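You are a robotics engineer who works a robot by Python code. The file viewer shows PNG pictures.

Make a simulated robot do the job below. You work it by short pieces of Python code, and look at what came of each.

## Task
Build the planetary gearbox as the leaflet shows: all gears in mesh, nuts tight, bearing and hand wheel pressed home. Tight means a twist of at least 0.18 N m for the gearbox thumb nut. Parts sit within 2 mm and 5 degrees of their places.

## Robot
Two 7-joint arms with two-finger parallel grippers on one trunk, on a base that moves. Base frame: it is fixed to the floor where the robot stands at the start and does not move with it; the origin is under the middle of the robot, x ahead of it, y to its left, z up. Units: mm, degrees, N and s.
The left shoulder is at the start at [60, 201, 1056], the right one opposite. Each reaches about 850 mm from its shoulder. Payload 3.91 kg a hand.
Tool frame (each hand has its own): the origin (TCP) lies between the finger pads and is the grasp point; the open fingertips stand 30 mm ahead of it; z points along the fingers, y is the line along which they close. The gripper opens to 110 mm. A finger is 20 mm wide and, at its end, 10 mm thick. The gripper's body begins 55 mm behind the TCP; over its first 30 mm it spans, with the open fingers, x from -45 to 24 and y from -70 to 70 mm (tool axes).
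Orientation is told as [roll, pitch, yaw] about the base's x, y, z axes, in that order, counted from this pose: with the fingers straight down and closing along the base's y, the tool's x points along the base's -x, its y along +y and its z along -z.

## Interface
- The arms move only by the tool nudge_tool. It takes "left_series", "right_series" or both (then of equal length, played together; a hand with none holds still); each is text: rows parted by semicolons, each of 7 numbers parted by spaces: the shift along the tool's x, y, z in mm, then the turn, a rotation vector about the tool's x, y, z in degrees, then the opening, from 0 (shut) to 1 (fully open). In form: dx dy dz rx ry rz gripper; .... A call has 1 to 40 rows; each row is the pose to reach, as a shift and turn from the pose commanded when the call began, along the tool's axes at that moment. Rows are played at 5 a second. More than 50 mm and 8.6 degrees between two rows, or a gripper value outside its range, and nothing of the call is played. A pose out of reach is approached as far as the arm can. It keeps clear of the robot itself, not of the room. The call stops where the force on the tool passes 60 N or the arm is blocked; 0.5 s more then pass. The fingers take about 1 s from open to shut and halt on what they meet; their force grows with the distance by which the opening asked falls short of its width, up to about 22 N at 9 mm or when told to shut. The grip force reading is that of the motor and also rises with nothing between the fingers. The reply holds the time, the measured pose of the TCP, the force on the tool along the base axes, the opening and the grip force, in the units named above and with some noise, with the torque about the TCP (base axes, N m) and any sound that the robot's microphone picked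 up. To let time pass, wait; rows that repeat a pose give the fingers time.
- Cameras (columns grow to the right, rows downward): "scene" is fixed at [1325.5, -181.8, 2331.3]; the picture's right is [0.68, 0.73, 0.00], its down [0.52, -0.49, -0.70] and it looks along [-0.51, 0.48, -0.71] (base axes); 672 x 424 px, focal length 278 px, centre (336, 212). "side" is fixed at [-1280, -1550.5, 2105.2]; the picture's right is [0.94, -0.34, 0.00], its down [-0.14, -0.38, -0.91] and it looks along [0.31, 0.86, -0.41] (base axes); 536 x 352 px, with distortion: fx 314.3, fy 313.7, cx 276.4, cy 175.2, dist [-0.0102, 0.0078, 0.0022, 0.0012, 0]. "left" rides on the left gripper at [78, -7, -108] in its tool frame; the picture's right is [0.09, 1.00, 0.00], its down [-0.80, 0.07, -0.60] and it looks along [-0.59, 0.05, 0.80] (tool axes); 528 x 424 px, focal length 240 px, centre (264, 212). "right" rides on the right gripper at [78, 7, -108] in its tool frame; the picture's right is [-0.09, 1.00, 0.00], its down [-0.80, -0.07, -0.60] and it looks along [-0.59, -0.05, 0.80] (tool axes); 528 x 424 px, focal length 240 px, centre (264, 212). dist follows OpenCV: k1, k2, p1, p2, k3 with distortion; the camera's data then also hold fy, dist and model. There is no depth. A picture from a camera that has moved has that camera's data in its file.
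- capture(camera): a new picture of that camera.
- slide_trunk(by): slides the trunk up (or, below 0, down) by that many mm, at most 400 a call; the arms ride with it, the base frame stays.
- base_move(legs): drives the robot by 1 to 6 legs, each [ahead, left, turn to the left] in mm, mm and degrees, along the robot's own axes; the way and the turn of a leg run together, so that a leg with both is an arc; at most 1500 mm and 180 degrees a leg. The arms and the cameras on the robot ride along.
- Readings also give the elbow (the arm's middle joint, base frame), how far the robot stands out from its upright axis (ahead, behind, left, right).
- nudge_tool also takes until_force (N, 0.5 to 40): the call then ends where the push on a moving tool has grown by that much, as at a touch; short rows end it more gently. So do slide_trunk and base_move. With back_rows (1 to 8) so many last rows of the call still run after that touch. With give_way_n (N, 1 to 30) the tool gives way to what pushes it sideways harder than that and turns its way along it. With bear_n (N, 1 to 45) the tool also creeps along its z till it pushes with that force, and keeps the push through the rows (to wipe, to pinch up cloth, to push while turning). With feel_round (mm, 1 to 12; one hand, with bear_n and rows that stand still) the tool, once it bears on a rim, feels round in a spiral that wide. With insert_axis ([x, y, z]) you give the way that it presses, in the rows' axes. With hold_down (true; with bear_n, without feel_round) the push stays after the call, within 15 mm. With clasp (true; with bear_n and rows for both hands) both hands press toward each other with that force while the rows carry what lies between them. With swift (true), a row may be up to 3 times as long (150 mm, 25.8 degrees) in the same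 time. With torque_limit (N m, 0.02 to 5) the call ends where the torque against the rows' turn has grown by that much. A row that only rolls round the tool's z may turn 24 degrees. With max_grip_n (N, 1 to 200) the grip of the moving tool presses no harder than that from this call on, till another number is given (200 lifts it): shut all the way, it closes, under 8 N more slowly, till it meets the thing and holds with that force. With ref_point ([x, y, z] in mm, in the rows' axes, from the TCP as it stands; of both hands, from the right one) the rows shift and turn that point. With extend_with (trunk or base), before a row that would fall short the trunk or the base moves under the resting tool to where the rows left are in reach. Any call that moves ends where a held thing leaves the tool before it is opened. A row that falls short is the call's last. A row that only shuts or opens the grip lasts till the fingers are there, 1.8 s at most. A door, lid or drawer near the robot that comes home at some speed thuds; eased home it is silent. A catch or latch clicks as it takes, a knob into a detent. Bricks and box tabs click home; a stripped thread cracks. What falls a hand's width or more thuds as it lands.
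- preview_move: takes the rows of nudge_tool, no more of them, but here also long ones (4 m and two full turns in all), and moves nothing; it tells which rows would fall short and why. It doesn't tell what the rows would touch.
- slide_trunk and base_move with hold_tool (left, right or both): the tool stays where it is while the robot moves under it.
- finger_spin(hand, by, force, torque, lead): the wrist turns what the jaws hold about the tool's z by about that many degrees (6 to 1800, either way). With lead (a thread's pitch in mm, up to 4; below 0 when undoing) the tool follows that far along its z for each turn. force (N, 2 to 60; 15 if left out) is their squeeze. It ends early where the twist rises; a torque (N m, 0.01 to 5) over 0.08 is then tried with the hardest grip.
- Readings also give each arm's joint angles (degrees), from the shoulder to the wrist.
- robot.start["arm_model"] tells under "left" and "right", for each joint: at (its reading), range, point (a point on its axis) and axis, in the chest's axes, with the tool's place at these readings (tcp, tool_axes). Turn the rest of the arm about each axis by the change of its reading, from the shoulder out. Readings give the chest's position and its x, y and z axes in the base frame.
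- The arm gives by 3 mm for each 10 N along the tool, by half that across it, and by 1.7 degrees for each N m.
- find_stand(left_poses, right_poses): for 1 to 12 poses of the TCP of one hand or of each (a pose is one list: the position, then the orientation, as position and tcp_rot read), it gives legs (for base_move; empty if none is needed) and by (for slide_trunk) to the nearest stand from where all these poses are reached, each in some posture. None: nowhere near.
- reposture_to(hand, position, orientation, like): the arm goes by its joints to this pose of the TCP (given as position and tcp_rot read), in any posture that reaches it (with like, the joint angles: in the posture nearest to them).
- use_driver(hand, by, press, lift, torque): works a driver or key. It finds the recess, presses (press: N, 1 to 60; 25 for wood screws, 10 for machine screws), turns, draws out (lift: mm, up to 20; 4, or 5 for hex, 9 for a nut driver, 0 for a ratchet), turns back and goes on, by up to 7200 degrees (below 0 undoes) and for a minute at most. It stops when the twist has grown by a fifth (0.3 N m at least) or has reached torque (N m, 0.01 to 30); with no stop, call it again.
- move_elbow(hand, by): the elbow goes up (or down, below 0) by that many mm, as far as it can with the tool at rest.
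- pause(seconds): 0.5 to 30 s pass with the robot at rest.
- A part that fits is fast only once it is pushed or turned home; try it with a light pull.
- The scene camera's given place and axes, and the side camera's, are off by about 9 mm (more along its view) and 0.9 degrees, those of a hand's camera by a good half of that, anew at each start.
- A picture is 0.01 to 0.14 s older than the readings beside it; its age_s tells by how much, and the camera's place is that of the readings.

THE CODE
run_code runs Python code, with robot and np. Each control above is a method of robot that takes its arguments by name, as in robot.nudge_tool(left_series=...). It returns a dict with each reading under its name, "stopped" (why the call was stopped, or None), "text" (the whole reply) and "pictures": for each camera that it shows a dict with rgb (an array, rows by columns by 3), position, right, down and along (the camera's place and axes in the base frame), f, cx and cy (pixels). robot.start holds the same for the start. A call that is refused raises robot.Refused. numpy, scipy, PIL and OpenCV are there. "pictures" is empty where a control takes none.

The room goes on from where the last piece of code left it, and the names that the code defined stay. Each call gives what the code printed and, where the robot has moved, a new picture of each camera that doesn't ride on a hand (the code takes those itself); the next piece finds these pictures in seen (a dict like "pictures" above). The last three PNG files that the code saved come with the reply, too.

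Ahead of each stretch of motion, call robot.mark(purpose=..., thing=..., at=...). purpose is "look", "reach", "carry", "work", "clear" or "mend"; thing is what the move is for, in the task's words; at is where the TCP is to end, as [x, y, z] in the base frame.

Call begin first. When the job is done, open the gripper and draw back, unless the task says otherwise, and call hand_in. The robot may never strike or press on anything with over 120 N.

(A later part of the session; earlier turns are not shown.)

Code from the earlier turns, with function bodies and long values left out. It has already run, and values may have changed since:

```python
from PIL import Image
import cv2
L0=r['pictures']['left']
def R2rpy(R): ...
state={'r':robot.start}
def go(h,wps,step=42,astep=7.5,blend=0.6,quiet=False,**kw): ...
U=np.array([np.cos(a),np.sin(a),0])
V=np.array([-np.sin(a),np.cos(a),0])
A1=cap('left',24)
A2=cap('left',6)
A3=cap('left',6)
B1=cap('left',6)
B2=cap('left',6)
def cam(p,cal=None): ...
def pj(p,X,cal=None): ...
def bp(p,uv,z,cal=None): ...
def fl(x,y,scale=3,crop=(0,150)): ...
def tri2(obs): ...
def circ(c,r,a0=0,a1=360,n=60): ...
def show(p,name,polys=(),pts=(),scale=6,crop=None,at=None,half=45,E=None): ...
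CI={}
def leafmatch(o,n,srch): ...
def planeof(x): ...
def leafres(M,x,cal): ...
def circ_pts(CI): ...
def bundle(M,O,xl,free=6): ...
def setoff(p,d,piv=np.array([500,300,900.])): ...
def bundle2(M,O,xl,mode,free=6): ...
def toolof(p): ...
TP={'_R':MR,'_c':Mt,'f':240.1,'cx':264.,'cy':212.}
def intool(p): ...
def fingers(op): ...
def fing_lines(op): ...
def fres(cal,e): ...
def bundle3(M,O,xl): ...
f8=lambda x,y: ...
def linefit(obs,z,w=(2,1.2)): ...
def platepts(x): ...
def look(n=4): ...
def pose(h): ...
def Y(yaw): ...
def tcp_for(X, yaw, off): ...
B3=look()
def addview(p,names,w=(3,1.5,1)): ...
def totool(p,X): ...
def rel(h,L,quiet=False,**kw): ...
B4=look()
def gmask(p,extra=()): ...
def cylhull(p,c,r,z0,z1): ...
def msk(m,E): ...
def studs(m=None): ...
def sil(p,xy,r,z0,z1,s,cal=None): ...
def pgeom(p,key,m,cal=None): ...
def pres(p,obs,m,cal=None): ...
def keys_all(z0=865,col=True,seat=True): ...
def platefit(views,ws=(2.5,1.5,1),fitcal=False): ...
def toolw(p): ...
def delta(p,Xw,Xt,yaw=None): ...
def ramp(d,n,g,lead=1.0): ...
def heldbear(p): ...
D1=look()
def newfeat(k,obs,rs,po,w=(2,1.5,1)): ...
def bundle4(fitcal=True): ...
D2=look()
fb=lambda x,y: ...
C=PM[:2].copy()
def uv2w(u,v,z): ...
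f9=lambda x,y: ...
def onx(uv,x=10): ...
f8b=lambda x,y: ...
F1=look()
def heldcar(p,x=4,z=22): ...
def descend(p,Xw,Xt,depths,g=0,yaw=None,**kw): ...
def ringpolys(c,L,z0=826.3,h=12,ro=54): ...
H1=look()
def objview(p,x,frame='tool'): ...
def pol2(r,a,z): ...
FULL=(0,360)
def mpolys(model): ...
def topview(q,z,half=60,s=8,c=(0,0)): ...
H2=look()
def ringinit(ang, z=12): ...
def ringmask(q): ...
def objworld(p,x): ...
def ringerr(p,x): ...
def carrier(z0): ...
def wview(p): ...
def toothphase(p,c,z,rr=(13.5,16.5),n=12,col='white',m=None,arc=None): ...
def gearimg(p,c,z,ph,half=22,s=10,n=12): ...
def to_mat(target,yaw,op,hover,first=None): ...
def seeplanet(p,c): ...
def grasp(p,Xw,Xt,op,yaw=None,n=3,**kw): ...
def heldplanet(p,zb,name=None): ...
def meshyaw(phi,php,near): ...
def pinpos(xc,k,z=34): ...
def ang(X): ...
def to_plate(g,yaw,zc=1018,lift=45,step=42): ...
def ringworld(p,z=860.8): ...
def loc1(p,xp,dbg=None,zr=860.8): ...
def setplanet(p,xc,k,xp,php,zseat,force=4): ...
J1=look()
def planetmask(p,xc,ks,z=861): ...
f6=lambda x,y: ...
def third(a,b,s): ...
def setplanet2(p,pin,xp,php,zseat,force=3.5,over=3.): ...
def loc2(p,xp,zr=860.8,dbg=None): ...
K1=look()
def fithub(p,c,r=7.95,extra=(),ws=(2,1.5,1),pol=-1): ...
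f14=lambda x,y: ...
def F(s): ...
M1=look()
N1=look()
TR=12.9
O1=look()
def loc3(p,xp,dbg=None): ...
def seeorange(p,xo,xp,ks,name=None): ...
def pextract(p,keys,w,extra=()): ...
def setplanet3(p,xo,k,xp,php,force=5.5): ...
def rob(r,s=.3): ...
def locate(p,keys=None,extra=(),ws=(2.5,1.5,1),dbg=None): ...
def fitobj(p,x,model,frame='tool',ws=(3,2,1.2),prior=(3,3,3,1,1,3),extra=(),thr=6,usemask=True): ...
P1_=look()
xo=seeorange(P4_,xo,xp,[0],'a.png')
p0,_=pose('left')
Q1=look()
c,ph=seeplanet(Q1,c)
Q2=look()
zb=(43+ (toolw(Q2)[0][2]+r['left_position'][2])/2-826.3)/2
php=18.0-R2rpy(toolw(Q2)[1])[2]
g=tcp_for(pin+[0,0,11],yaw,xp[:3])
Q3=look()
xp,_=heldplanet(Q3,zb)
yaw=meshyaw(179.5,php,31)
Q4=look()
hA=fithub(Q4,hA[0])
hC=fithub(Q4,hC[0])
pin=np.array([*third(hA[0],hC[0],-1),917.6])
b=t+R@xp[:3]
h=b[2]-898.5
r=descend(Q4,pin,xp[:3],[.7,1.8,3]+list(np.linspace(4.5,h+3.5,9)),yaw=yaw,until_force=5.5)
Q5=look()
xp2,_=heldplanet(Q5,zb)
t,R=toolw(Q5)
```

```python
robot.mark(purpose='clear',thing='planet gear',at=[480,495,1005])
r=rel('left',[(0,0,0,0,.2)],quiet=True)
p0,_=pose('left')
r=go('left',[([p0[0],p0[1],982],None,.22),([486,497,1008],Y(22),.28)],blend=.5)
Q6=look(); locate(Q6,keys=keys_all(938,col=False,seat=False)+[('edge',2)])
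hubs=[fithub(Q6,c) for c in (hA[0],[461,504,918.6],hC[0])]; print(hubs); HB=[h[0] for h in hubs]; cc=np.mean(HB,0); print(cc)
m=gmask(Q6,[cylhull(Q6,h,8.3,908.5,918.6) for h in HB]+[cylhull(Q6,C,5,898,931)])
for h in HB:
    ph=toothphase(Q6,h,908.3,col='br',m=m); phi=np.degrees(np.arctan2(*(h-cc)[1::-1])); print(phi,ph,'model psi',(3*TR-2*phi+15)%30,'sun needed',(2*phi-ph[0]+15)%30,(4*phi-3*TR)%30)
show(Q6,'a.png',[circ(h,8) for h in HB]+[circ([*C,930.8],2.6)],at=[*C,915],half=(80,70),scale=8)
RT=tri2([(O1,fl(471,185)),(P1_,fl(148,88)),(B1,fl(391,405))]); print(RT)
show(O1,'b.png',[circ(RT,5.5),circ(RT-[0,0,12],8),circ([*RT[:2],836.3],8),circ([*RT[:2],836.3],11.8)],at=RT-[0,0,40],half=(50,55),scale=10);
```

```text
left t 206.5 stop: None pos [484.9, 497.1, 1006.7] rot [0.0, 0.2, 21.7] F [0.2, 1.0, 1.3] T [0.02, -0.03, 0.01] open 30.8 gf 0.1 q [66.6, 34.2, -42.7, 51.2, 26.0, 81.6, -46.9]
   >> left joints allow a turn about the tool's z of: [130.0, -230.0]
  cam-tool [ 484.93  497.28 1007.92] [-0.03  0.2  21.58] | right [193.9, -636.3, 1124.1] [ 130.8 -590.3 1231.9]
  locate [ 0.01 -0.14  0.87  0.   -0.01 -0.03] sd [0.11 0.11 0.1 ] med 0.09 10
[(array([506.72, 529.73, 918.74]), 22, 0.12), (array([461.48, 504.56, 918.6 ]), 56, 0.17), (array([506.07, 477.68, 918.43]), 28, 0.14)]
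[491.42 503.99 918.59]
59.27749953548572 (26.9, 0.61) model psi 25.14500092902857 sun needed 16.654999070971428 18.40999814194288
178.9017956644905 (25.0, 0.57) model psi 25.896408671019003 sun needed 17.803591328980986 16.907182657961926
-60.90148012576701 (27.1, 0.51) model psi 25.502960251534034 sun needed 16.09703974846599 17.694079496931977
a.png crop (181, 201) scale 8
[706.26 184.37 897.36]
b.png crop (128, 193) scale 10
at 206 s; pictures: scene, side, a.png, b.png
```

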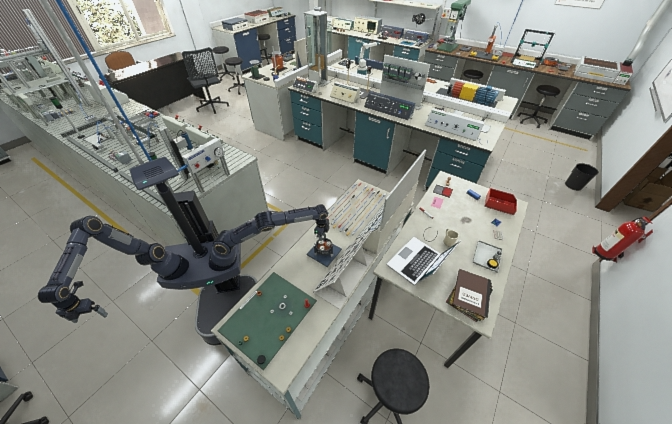

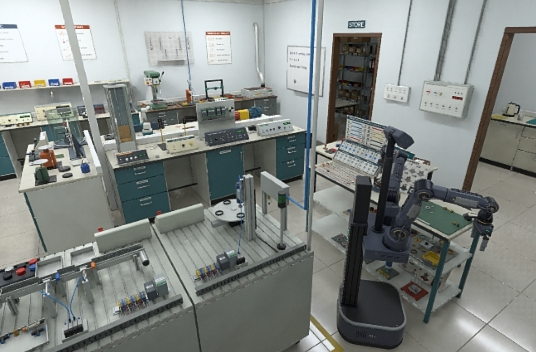

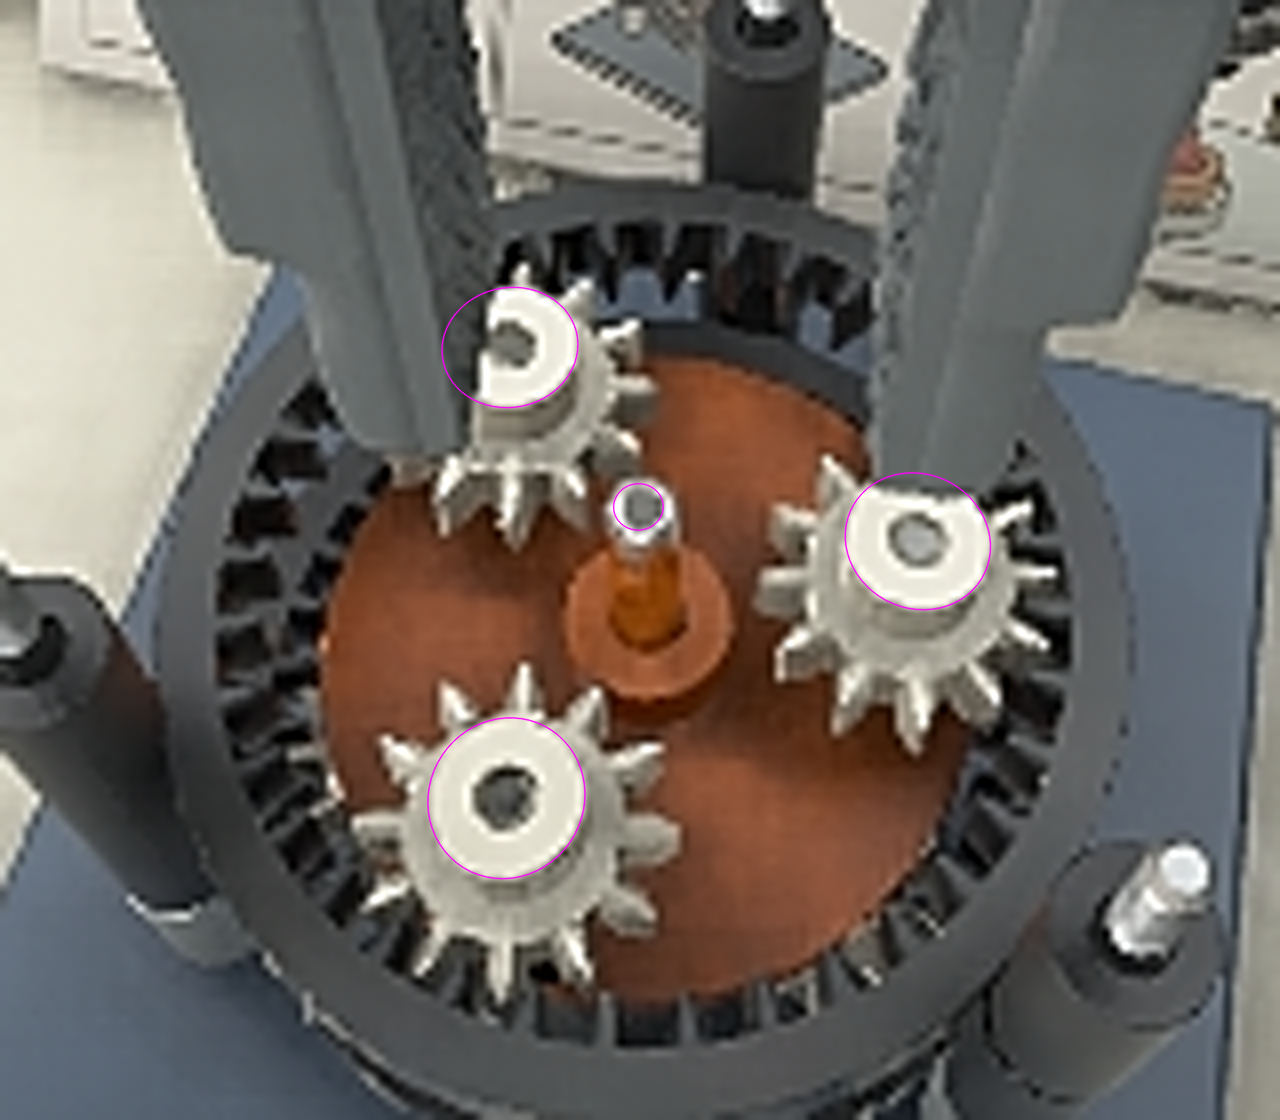

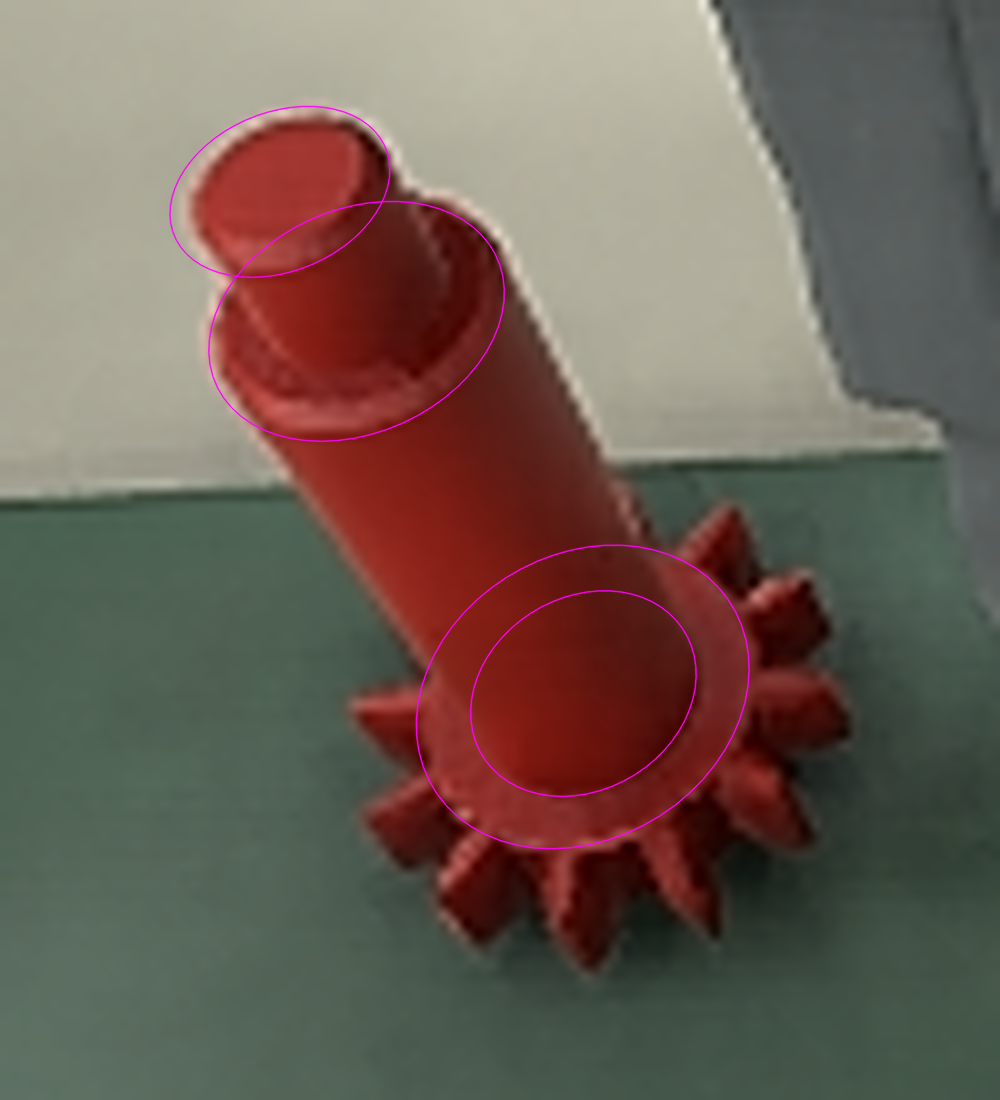

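```python
ST=bp(Q6,fl(640,505,8,(181,201)),930.8); print('shaft top',ST)
K=bp(O1,fl(183,490),824.5); print('leaflet corner',K,K@U,K@V,'red',RT@U,RT@V)
print([toothphase(p,RT,z,col='red') for p in (O1,B1,P1_) for z in (832,)],[toothphase(p,RT,836,col='br') for p in (O1,B1,P1_)])
g=np.array([*RT[:2],891.3])
robot.mark(purpose='reach',thing='red sun gear shaft',at=g.tolist())
r=go('left',[(uv2w(10,-150,1010),Y(26),.28),(g+[-12,0,100],Y(38),.28),(g+[0,0,75],None,.28),(g+[0,0,45],None,.28)],blend=.6)
R1=look()
RED=[([0,0,71],4.0,0,FULL),([0,0,59],8,0,FULL),([0,0,10],11.8,0,FULL)]
show(R1,'a.png',[circ(np.array([*RT[:2],826.3])+c,r_) for c,r_,_,_ in RED],at=RT-[0,0,40],half=(50,55),scale=10);
```

```text
shaft top [491.09 504.31 930.8 ]
leaflet corner [661.61 260.69 824.5 ] 704.1864975280027 99.03329294026143 red 729.784438027705 14.400215728116702
[(12.6, 0.2), (11.5, 0.2), (11.7, 0.07)] [(12.1, 0.3), (11.6, 0.19), (11.7, 0.28)]
left t 209.4 stop: None pos [707.8, 186.1, 937.0] rot [-0.2, -0.1, 38.2] F [-0.1, -0.4, -0.7] T [0.04, -0.02, 0.04] open 30.8 gf 0.1 q [22.1, 43.5, -43.7, 60.6, 17.9, 68.4, 11.9]
   >> left joints allow a turn about the tool's z of: [200.0, -180.0]
  cam-tool [707.91 185.74 937.72] [-0.27 -0.04 38.11] | right [193.5, -636.8, 1123.9] [ 130.4 -590.7 1231.8]
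a.png crop (214, 223) scale 10
at 209 s; pictures: scene, side, a.png
```

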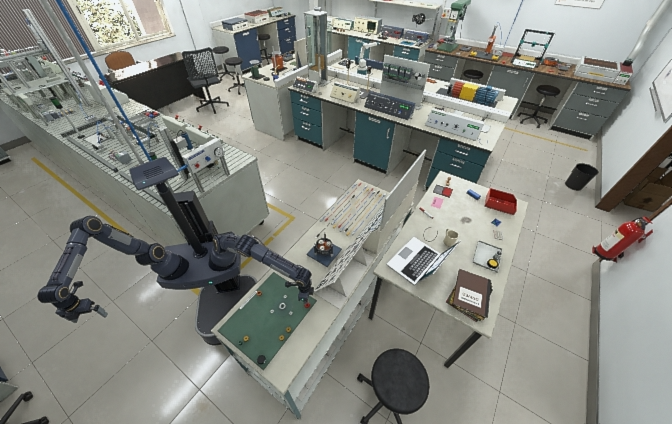

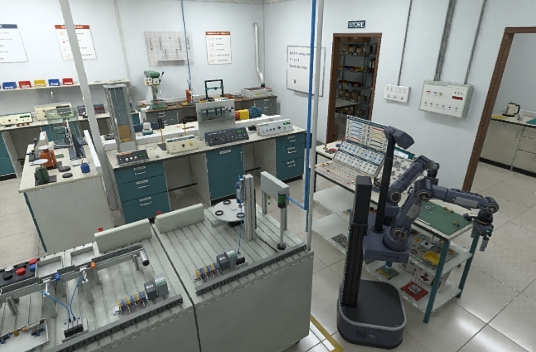

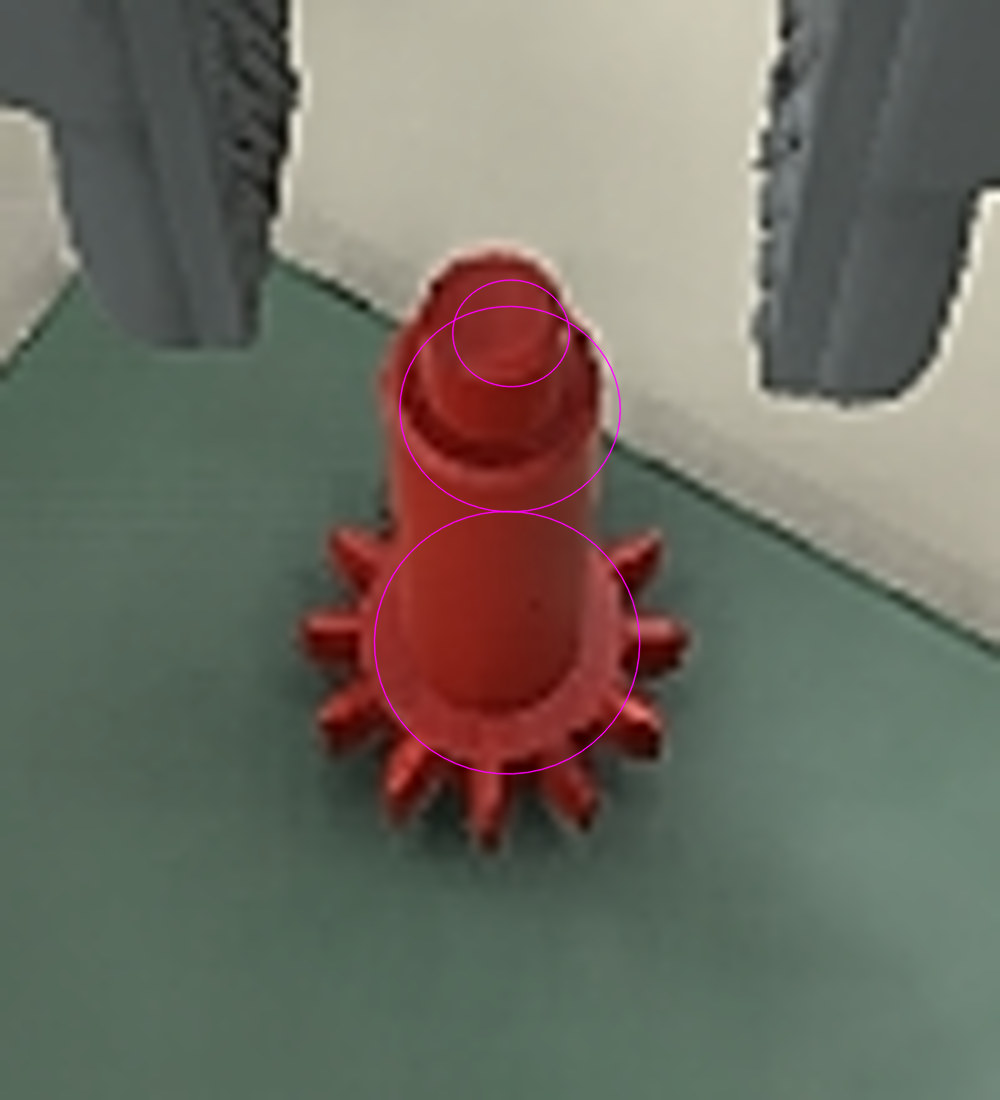

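```python
RED=[([0,0,70],5.0,0,(-90,90)),([0,0,59],8,0,(70,100)),([0,0,59],8,0,(-100,-70)),([0,0,10],8,0,(110,250)),([0,0,10],11.8,0,(100,260))]
xw,q,E=fitobj(R1,[706.8,186.5,826.3,0,0,38],RED,'world',prior=(2,2,.7,.1,.1,.01),ws=(3,2,1.2),thr=4)
phr=toothphase(R1,xw,832,col='red'); print(phr)
im1=show(q,None,mpolys(RED),at=[0,0,35],half=(40,50),scale=9,E=E)
r=grasp(R1,xw[:3],[0,0,65],.25,n=4)
R2=look(); zb=(65+(toolw(R2)[0][2]+r['left_position'][2])/2-826.3)/2
REDH=[RED[0]]+RED[3:]
xh,q,E=fitobj(R2,[0,0,zb,0,0,0],REDH,prior=(2,.5,.5,.2,.2,.01),ws=(3,2,1.2),thr=4)
php=11.8-R2rpy(toolw(R2)[1])[2]; print(zb,php%30,toothphase(q,[0,0],5.5,col='red',m=gmask(R2),arc=(90,270)))
im2=show(q,None,mpolys(RED),at=[0,0,35],half=(40,50),scale=9,E=E); Image.fromarray(np.hstack([im1,im2])).save('a.png')
```

```text
obj [705.88 185.86 827.48  -0.     0.11  38.  ] sd [0.09 0.08 0.31 0.05 0.07 0.01] res [(20, 0.07), (7, 0.19), (16, -0.08), (20, 0.02), (35, 0.09)]
(12.2, 0.32)
  d [ 1.56  1.56 45.23 -0.27  0.04 -0.  ]
left t 211.4 stop: None pos [706.9, 185.9, 893.0] rot [0.3, -0.4, 38.1] F [0.5, 1.0, -0.9] T [-0.03, 0.01, 0.02] open 14.5 gf 21.9 q [23.5, 46.6, -42.3, 63.1, 18.8, 62.6, 11.2]
   >> left joints allow a turn about the tool's z of: [210.0, -180.0]
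  cam-tool [705.14 184.35 894.89] [ 0.21 -0.34 38.06] | right [193.7, -636.8, 1123.9] [ 131.8 -591.3 1230. ]
  obj [ 1.16 -0.41 65.26 -0.36  0.32  0.  ] sd [0.1  0.06 0.28 0.06 0.12 0.01] res [(20, -0.01), (26, -0.01), (42, 0.2)]
66.32236170705539 3.7391679512596205 (3.8, 0.39)
at 211 s; pictures: scene, side, a.png
```

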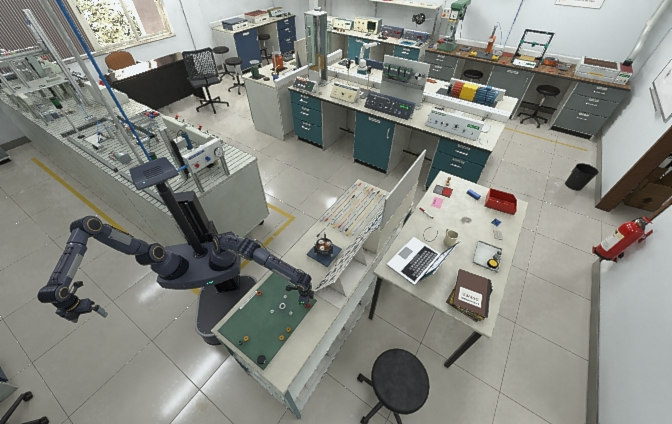

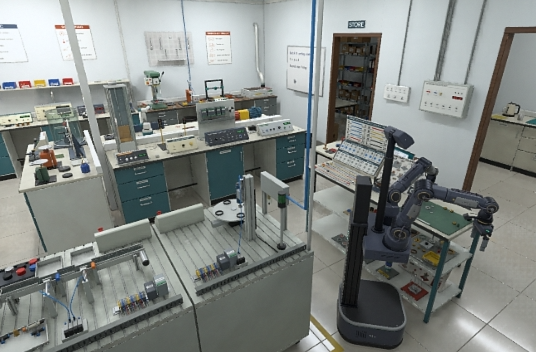

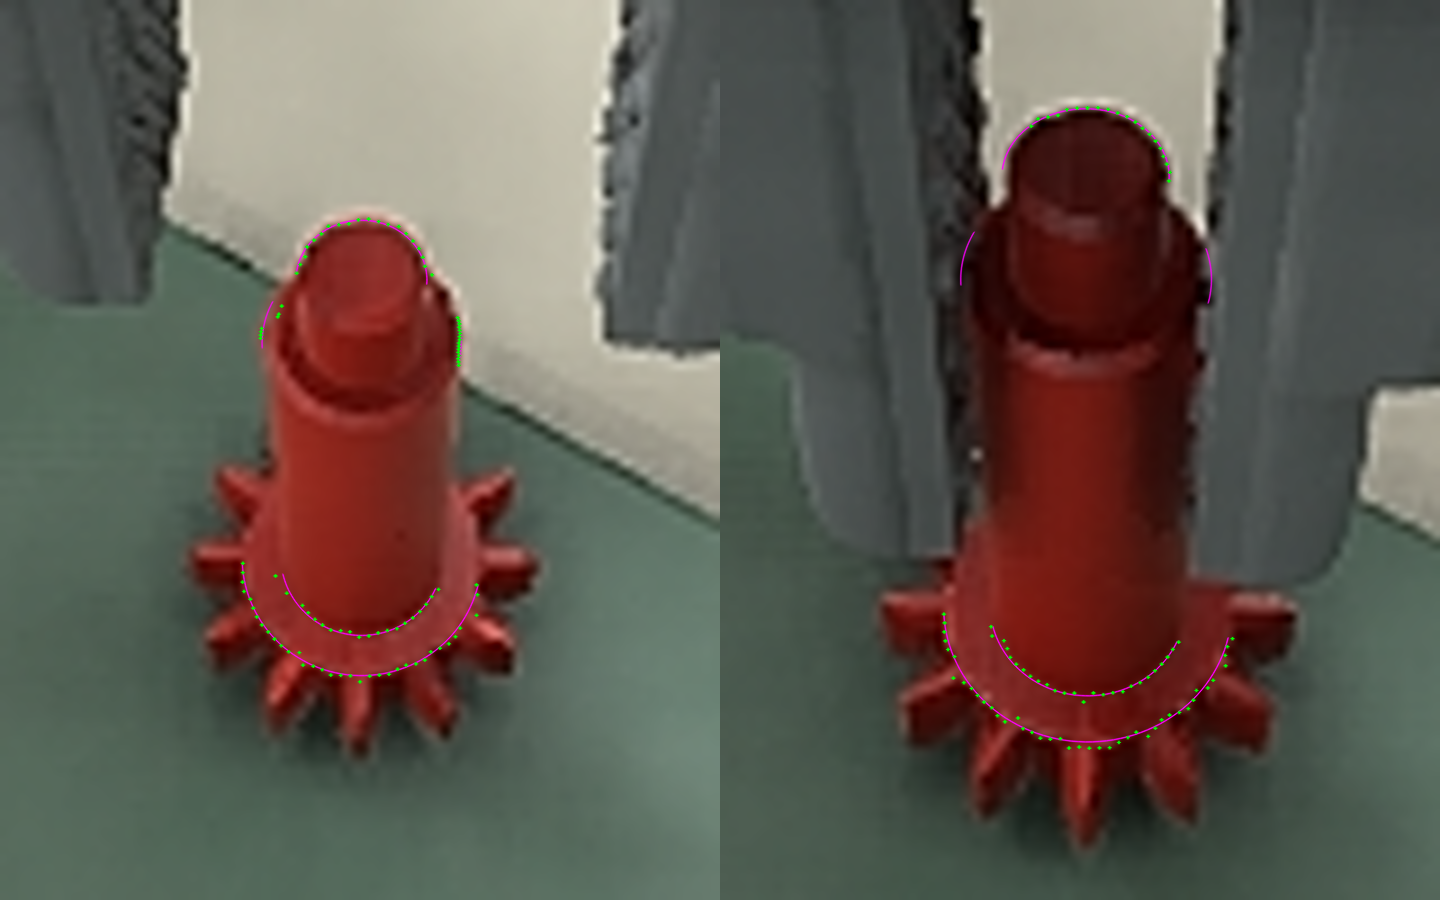

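```python
XH=np.array([.9,-.3,66.]); yaw=16.9-3.8; g=tcp_for([*ST[:2],931+7],yaw,XH); print(g)
robot.mark(purpose='carry',thing='red sun gear shaft',at=[g[0],g[1],964.5])
p0,_=pose('left')
r=go('left',[(p0+[-5,0,60],None,0),([630,270,1030],Y(28),0),([g[0]+10,g[1]-25,1032],Y(yaw),0),(g,None,0)],blend=.6)
R3=look(); locate(R3,extra=[cylhull(TP,[1,0],18,-5,66)],keys=keys_all(938,col=False,seat=False)+[('edge',2)],dbg='b.png')
xh,q,E=fitobj(R3,[*XH,0,0,0],REDH,prior=(2,.5,.05,.3,.3,.01),ws=(2,1.2),thr=4)
show(q,'a.png',mpolys(RED),at=[0,0,15],half=(70,60),scale=8,E=E)
t,R=toolw(R3); print(t+R@xh[:3])
```

```text
[ 491.9   504.81 1004.  ]
left t 214.5 stop: None pos [491.2, 505.1, 1002.9] rot [-0.1, 0.0, 13.2] F [0.3, -0.3, 0.2] T [0.02, -0.02, 0.0] open 14.5 gf 22.4 q [69.7, 35.6, -38.5, 47.8, 24.6, 82.2, -54.1]
   >> left joints allow a turn about the tool's z of: [120.0, -240.0]
  cam-tool [ 491.2   504.18 1004.45] [-0.1   0.03 12.91] | right [193.9, -636.3, 1124.1] [ 131.2 -589.9 1230.6]
  locate [-0.23  0.66 -0.87  0.   -0.03  0.07] sd [0.1  0.11 0.09] med 0.09 8
b.png crop (0, 150) scale 3
  obj [ 0.91 -0.29 65.99 -0.23  0.54 -0.  ] sd [0.05 0.06 0.04 0.06 0.07 0.01] res [(19, 0.01), (25, -0.01), (40, 0.29)]
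a.png crop (195, 201) scale 8
[490.21 504.33 937.64]
at 214 s; pictures: scene, side, b.png, a.png
```

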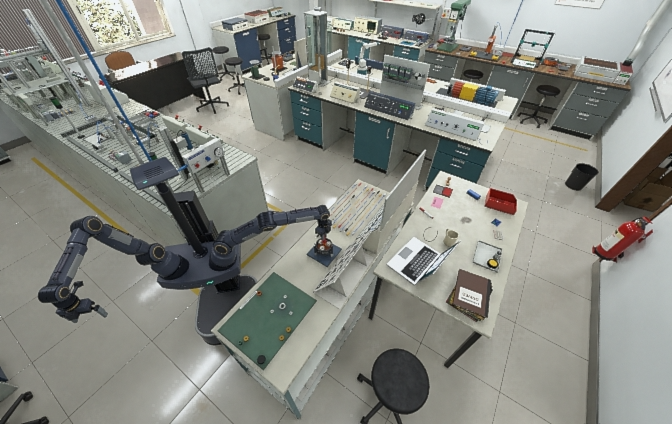

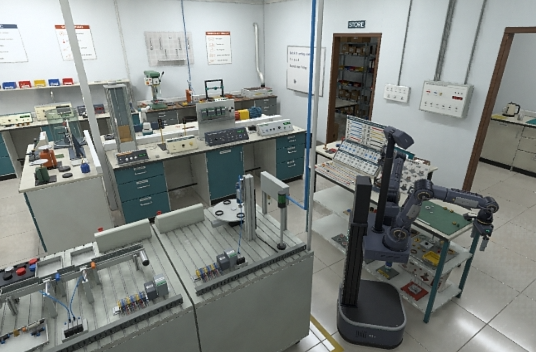

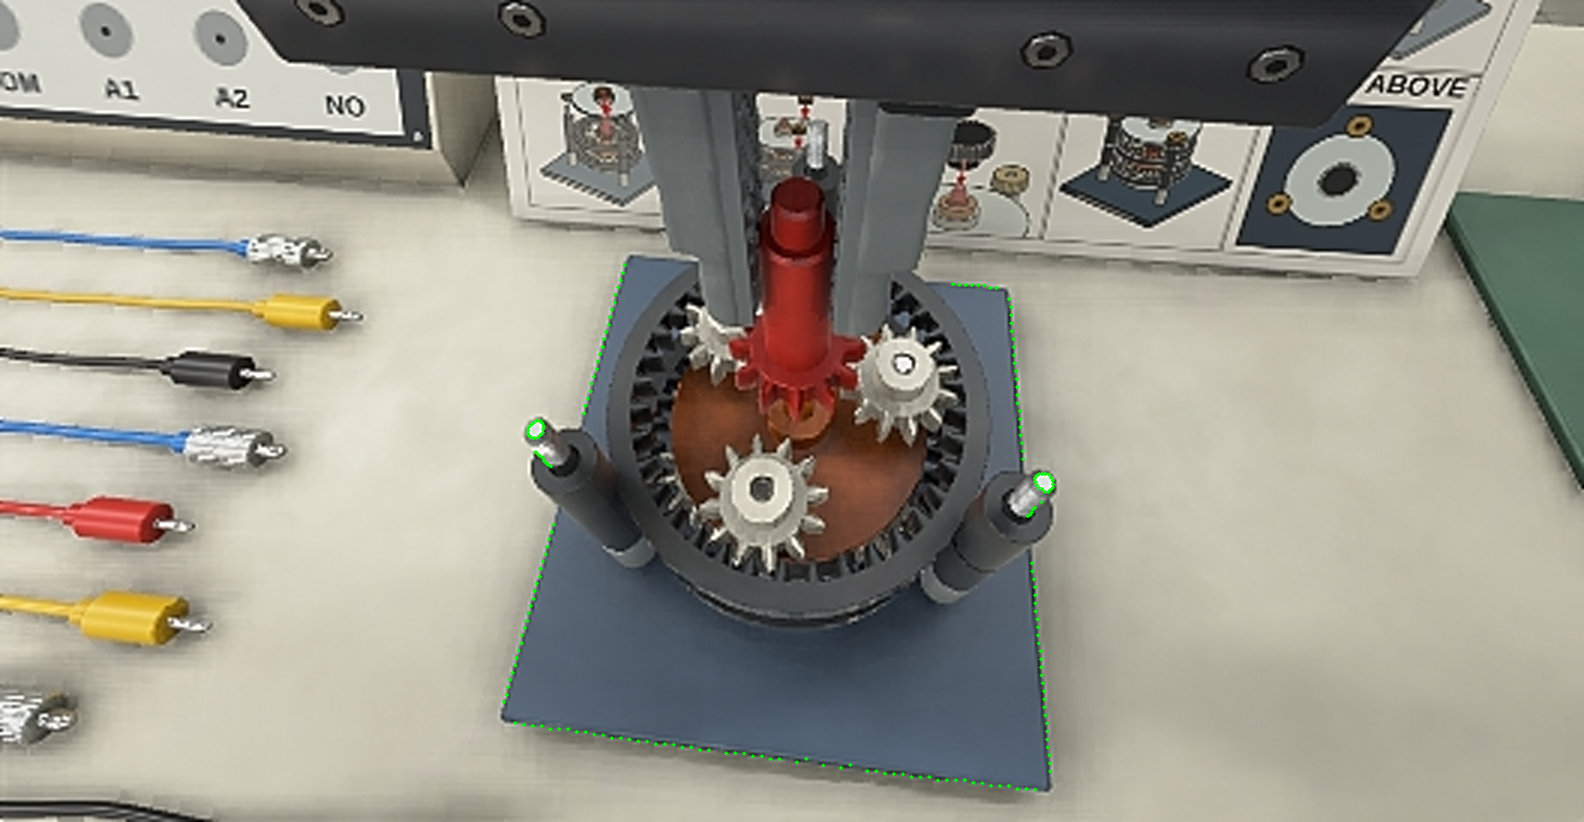

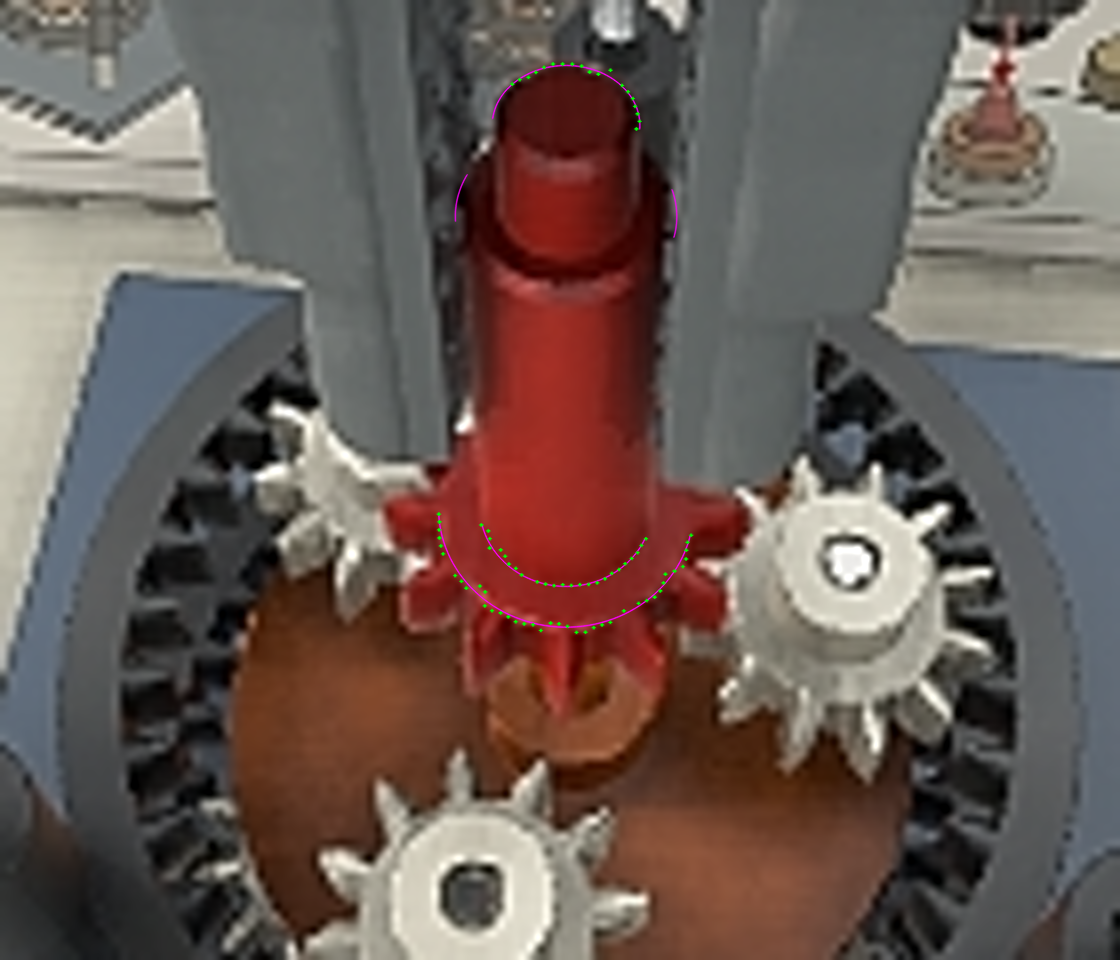

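```python
h=937.64-898.6
r=descend(R3,[491.05,504.25],xh[:3],[1.5,3.5,5.5,7.5,10,14,19,24]+list(np.linspace(27,h+4,9)),yaw=13.2,until_force=6)
R4=look(); locate(R4,extra=[cylhull(TP,[1,0],18,-5,66)],keys=keys_all(938,col=False,seat=False)+[('edge',2)])
xh2,q,E=fitobj(R4,xh,REDH,prior=(2,.5,.05,.3,.3,.01),ws=(2,1.2),thr=4)
show(q,'a.png',at=[0,0,15],half=(80,70),scale=8)
t,R=toolw(R4); print(t+R@xh2[:3])
```

```text
first [-0.8  -0.32  1.5  -0.05  0.   -0.22  0.  ] last [-0.79 -0.25 43.04 -0.05  0.   -0.22  0.  ]
left t 218.3 stop: stopped in row 17 (left hand): the force on the tool changed by as much as was asked; the commanded pose now lies on the row's line, as far along as the tool got pos [491.4, 505.7, 966.3] rot [-0.1, 0.0, 13.3] F [-0.1, 0.2, 0.1] T [-0.02, 0.01, -0.02] open 14.5 gf 21.6 q [68.7, 38.2, -40.1, 51.1, 26.9, 77.4, -55.5]
   >> left joints allow a turn about the tool's z of: [130.0, -240.0]
   >> stopped in row 17 (left hand): the force on the tool changed by as much as was asked; the commanded pose now lies on the row's line, as far along as the tool got
  cam-tool [490.86 505.82 966.26] [-0.04  0.03 13.17] | right [193.9, -636.3, 1124.0] [ 131.2 -590.  1230.6]
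  locate [ 0.52 -0.23  0.53 -0.03 -0.03 -0.06] sd [0.07 0.09 0.06] med 0.07 8
  obj [ 0.9  -0.09 65.99  0.19  0.46 -0.  ] sd [0.06 0.06 0.04 0.09 0.07 0.01] res [(14, -0.03), (26, -0.19), (41, 0.21)]
a.png crop (185, 191) scale 8
[490.63 505.08 900.83]
at 218 s; pictures: scene, side, a.png
```

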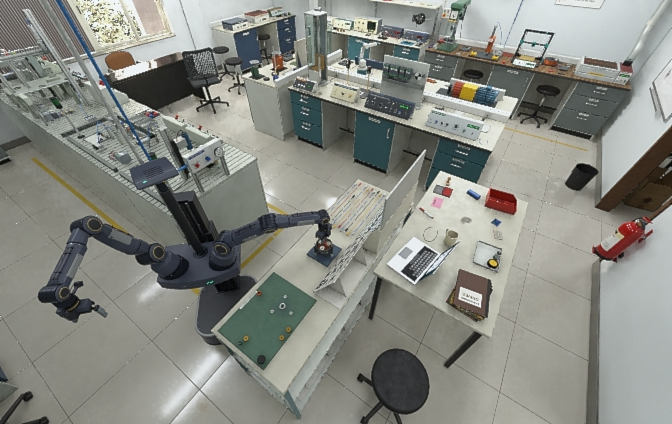

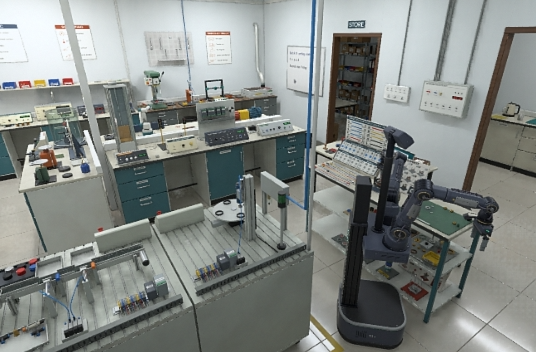

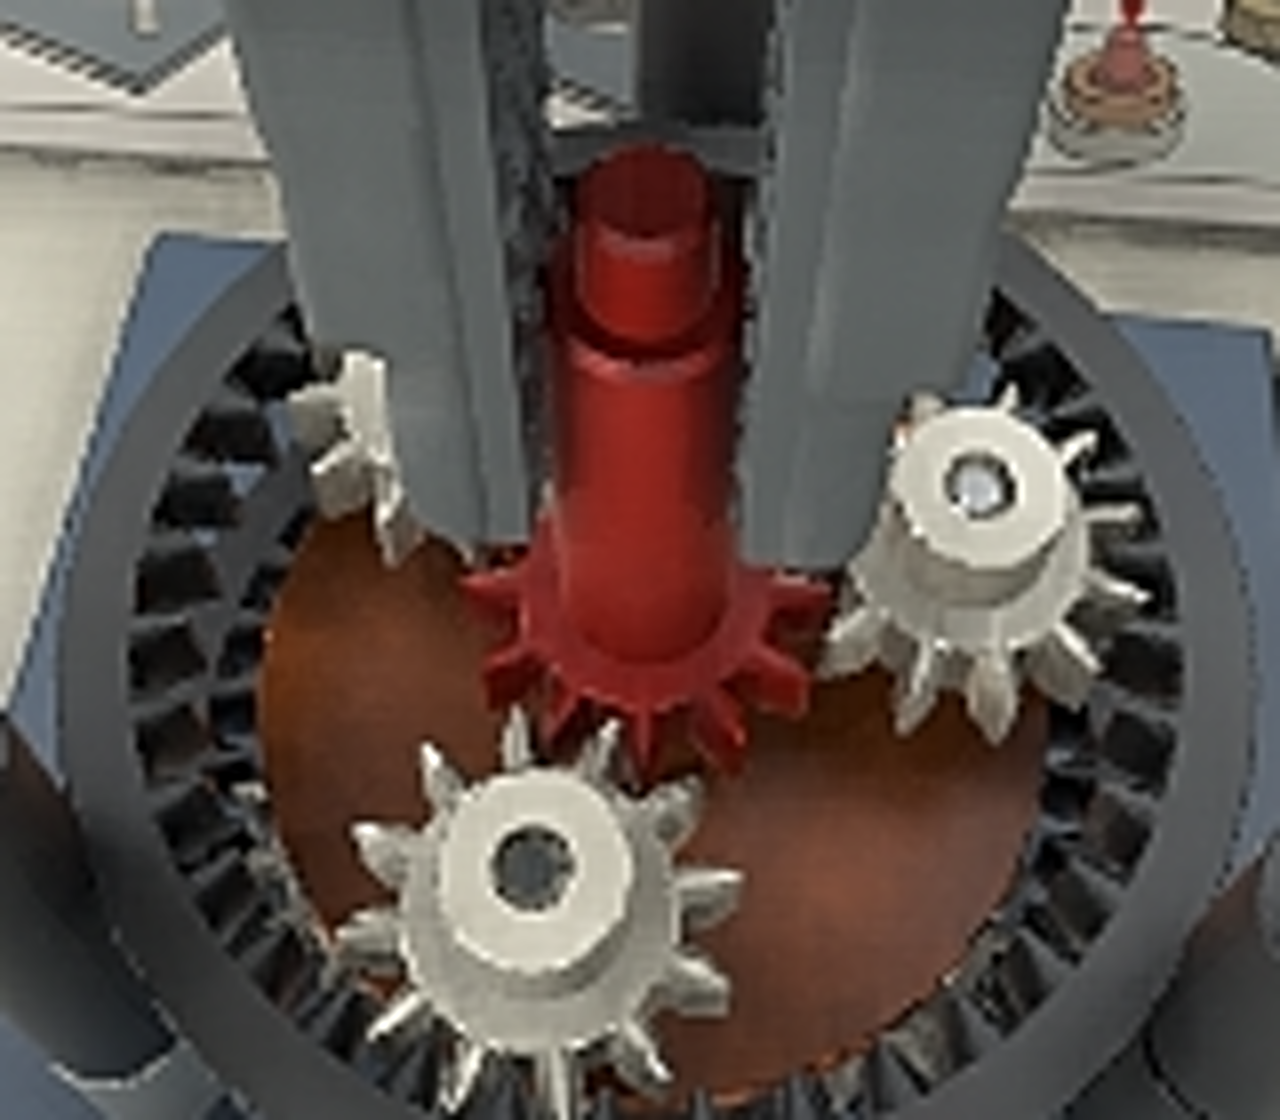

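```python
print(pose('left'))
```

```text
(array([491.13, 505.76, 966.28]), array([[-0.97, -0.23,  0.  ],
       [-0.23,  0.97, -0.  ],
       [ 0.  , -0.  , -1.  ]]))
at 218 s; pictures: none, as the robot has not moved
```

```python
R5=look(6)
print(state['r']['text'])
show(R5,'a.png',scale=3)
show(R5,'b.png',at=[*C[:2],915],half=70,scale=8)
print(RED, REDH)
print([k for k in CI])
```

```text
cam-tool [490.86 505.82 966.26] [-0.04  0.03 13.17] | right [193.9, -636.3, 1124.0] [ 131.2 -590.  1230.6]
time_s: 218.3
left_position: [491.4, 505.7, 966.3]
left_tcp_rot: [-0.1, 0.0, 13.3]
left_force: [-0.1, 0.2, 0.1]
left_torque: [-0.02, 0.01, -0.02]
left_opening: 14.5
left_grasp_force: 21.6
left_joint angles: [68.7, 38.2, -40.1, 51.1, 26.9, 77.4, -55.5]
left_elbow: [380.5, 223.8, 1238.7]
right_position: [193.9, -636.3, 1124.0]
right_tcp_rot: [0.0, 0.1, -30.5]
right_force: [0.0, 0.3, -0.8]
right_torque: [0.0, -0.02, -0.01]
right_opening: 110.1
right_grasp_force: 0.0
right_joint angles: [12.4, 7.7, 4.1, 87.2, -20.6, 82.6, -6.1]
right_elbow: [-54.5, -449.9, 1369.1]
left joints allow a turn about the tool's z of: [130.0, -240.0]
trunk travel left (down, up): [-502.0, 88.0]
robot x, y, heading: [19.1, -120.8, -30.6]
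stands out: [458.0, 287.0, 834.0, 427.0]
chest position: [21.9, -116.4, 1057.8]
chest axes: [[0.8612, -0.5083, -0.001], [0.5083, 0.8612, -0.0009], [0.0013, 0.0003, 1.0]]
stopped in row 17 (left hand): the force on the tool changed by as much as was asked; the commanded pose now lies on the row's line, as far along as the tool got
a.png crop (0, 150) scale 3
b.png crop (197, 190) scale 8
[([0, 0, 70], 5.0, 0, (-90, 90)), ([0, 0, 59], 8, 0, (70, 100)), ([0, 0, 59], 8, 0, (-100, -70)), ([0, 0, 10], 8, 0, (110, 250)), ([0, 0, 10], 11.8, 0, (100, 260))] [([0, 0, 70], 5.0, 0, (-90, 90)), ([0, 0, 10], 8, 0, (110, 250)), ([0, 0, 10], 11.8, 0, (100, 260))]
['bear', 'nut1', 'nut2', 'pl4', 'pl5', 'pl6', 'pl3', 'eye1', 'eye2', 'boss', 'ohub', 'seat', 'nut3', 'ghub', 'pl1', 'eye3', 'legB0']
at 218 s; pictures: a.png, b.png
```

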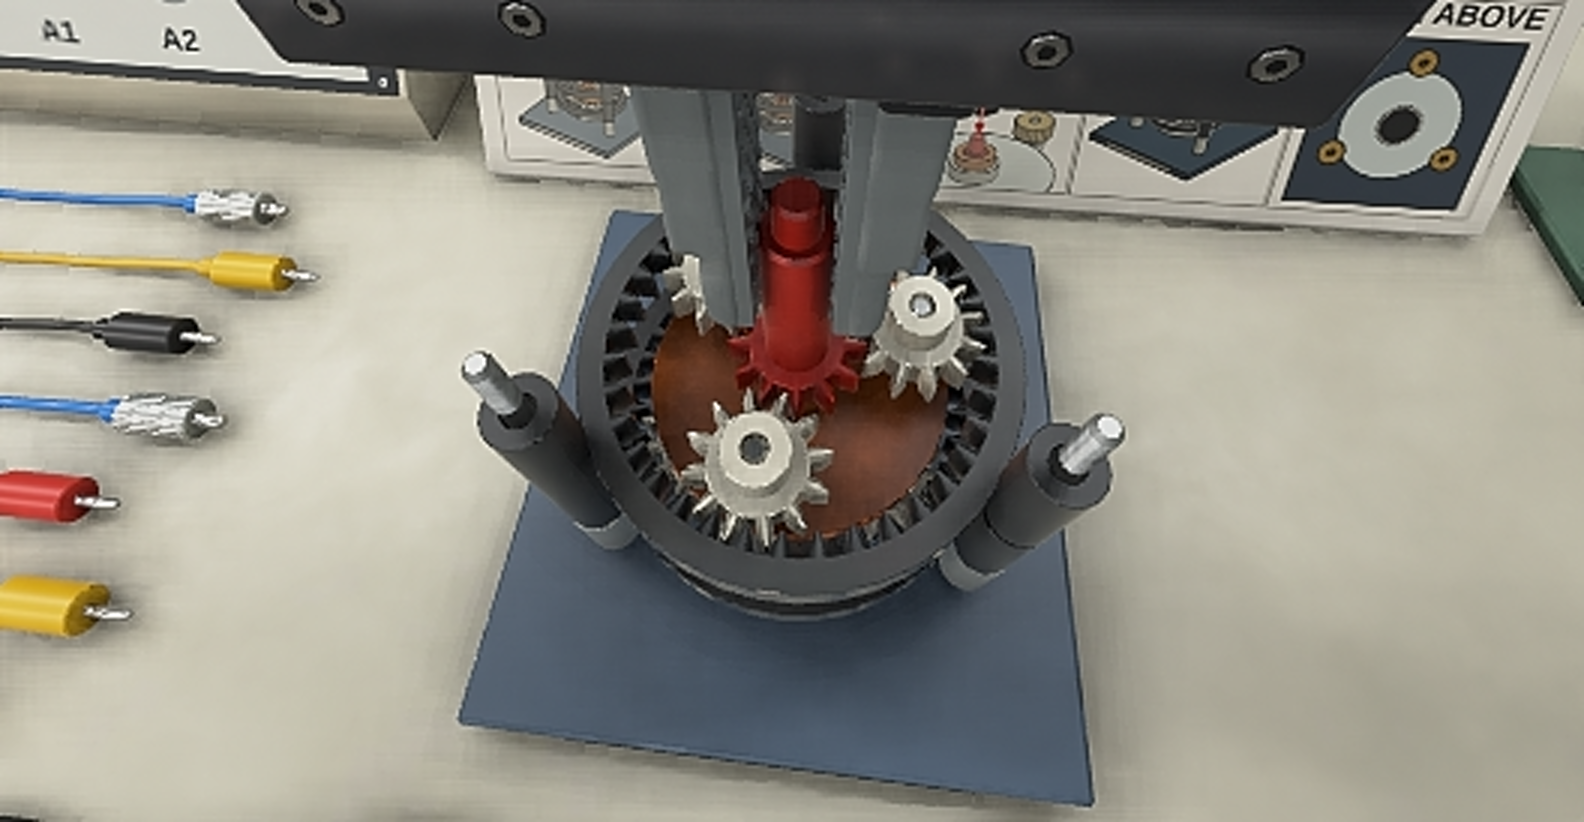

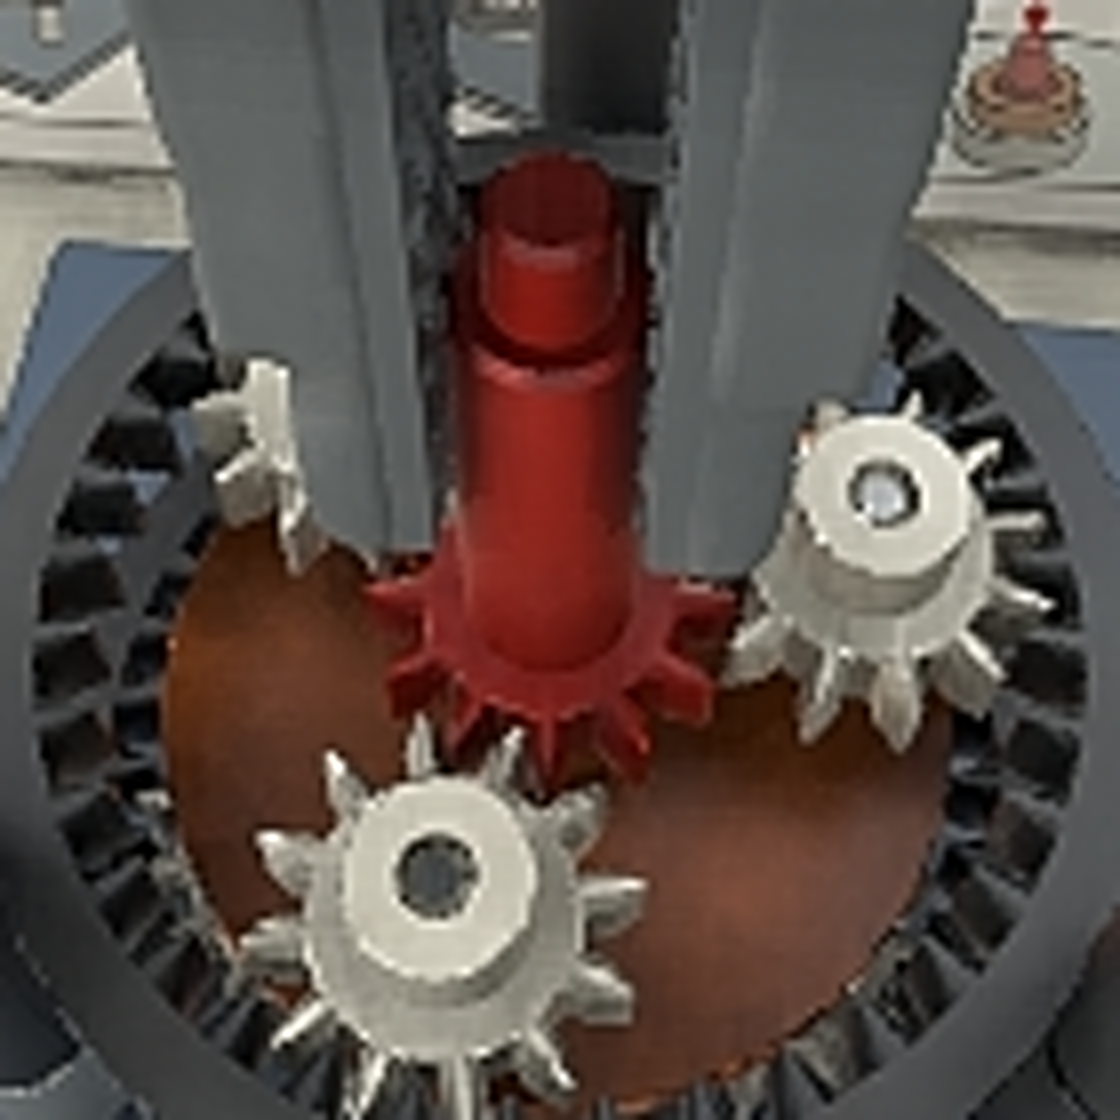

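```python
pics=dict(L0=L0,A1=A1,A2=A2,A3=A3,B1=B1,B2=B2,B3=B3,B4=B4,D1=D1,D2=D2,F1=F1,H1=H1,H2=H2,J1=J1,K1=K1,M1=M1,N1=N1,O1=O1,P1_=P1_,Q1=Q1,Q6=Q6,R1=R1,R2=R2,R3=R3,R4=R4)
def vis(X,m=15):
    out=[]
    for k,p in pics.items():
        R,c,f=cam(p); d=(np.array(X,float)-c)@R
        if d[2]>0:
            uv=pj(p,X)
            if m<uv[0]<528-m and m<uv[1]<300: out.append((k,round(d[2]),uv.round()))
    return out
def sheet(X,keys,name,half=30,scale=6,polys=()):
    ims=[]
    for k in keys:
        p=pics[k]; im=show(p,None,polys,at=X,half=half,scale=scale)
        cv=np.zeros((2*half*scale+scale,2*half*scale+scale,3),np.uint8); cv[:im.shape[0],:im.shape[1]]=im[:cv.shape[0],:cv.shape[1]]
        cv2.putText(cv,k,(5,20),0,.7,(255,255,0),2); ims.append(cv)
    while len(ims)%4: ims.append(np.zeros_like(ims[0]))
    Image.fromarray(np.vstack([np.hstack(ims[i:i+4]) for i in range(0,len(ims),4)])).save(name)
vb=vis([457,22,840]); print(vb)
vw=vis([772,-160,840]); print(vw)
vb.sort(key=lambda a:a[1]); vw.sort(key=lambda a:a[1])
sheet([457,22,840],[a[0] for a in vb[:8]],'a.png',half=32)
sheet([772,-160,840],[a[0] for a in vw[:8]],'b.png',half=32)
```

```text
[('L0', 361, array([45., 86.])), ('H1', 173, array([199., 130.])), ('H2', 147, array([184., 135.])), ('K1', 140, array([265.,  72.]))]
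[('L0', 537, array([ 23., 234.])), ('B1', 364, array([138., 217.])), ('B2', 224, array([184., 132.])), ('B3', 147, array([150., 135.])), ('B4', 137, array([138., 148.])), ('D1', 355, array([258., 228.])), ('D2', 282, array([258., 272.])), ('M1', 169, array([66., 93.])), ('N1', 285, array([440., 290.])), ('Q1', 216, array([203., 241.]))]
at 218 s; pictures: a.png, b.png
```

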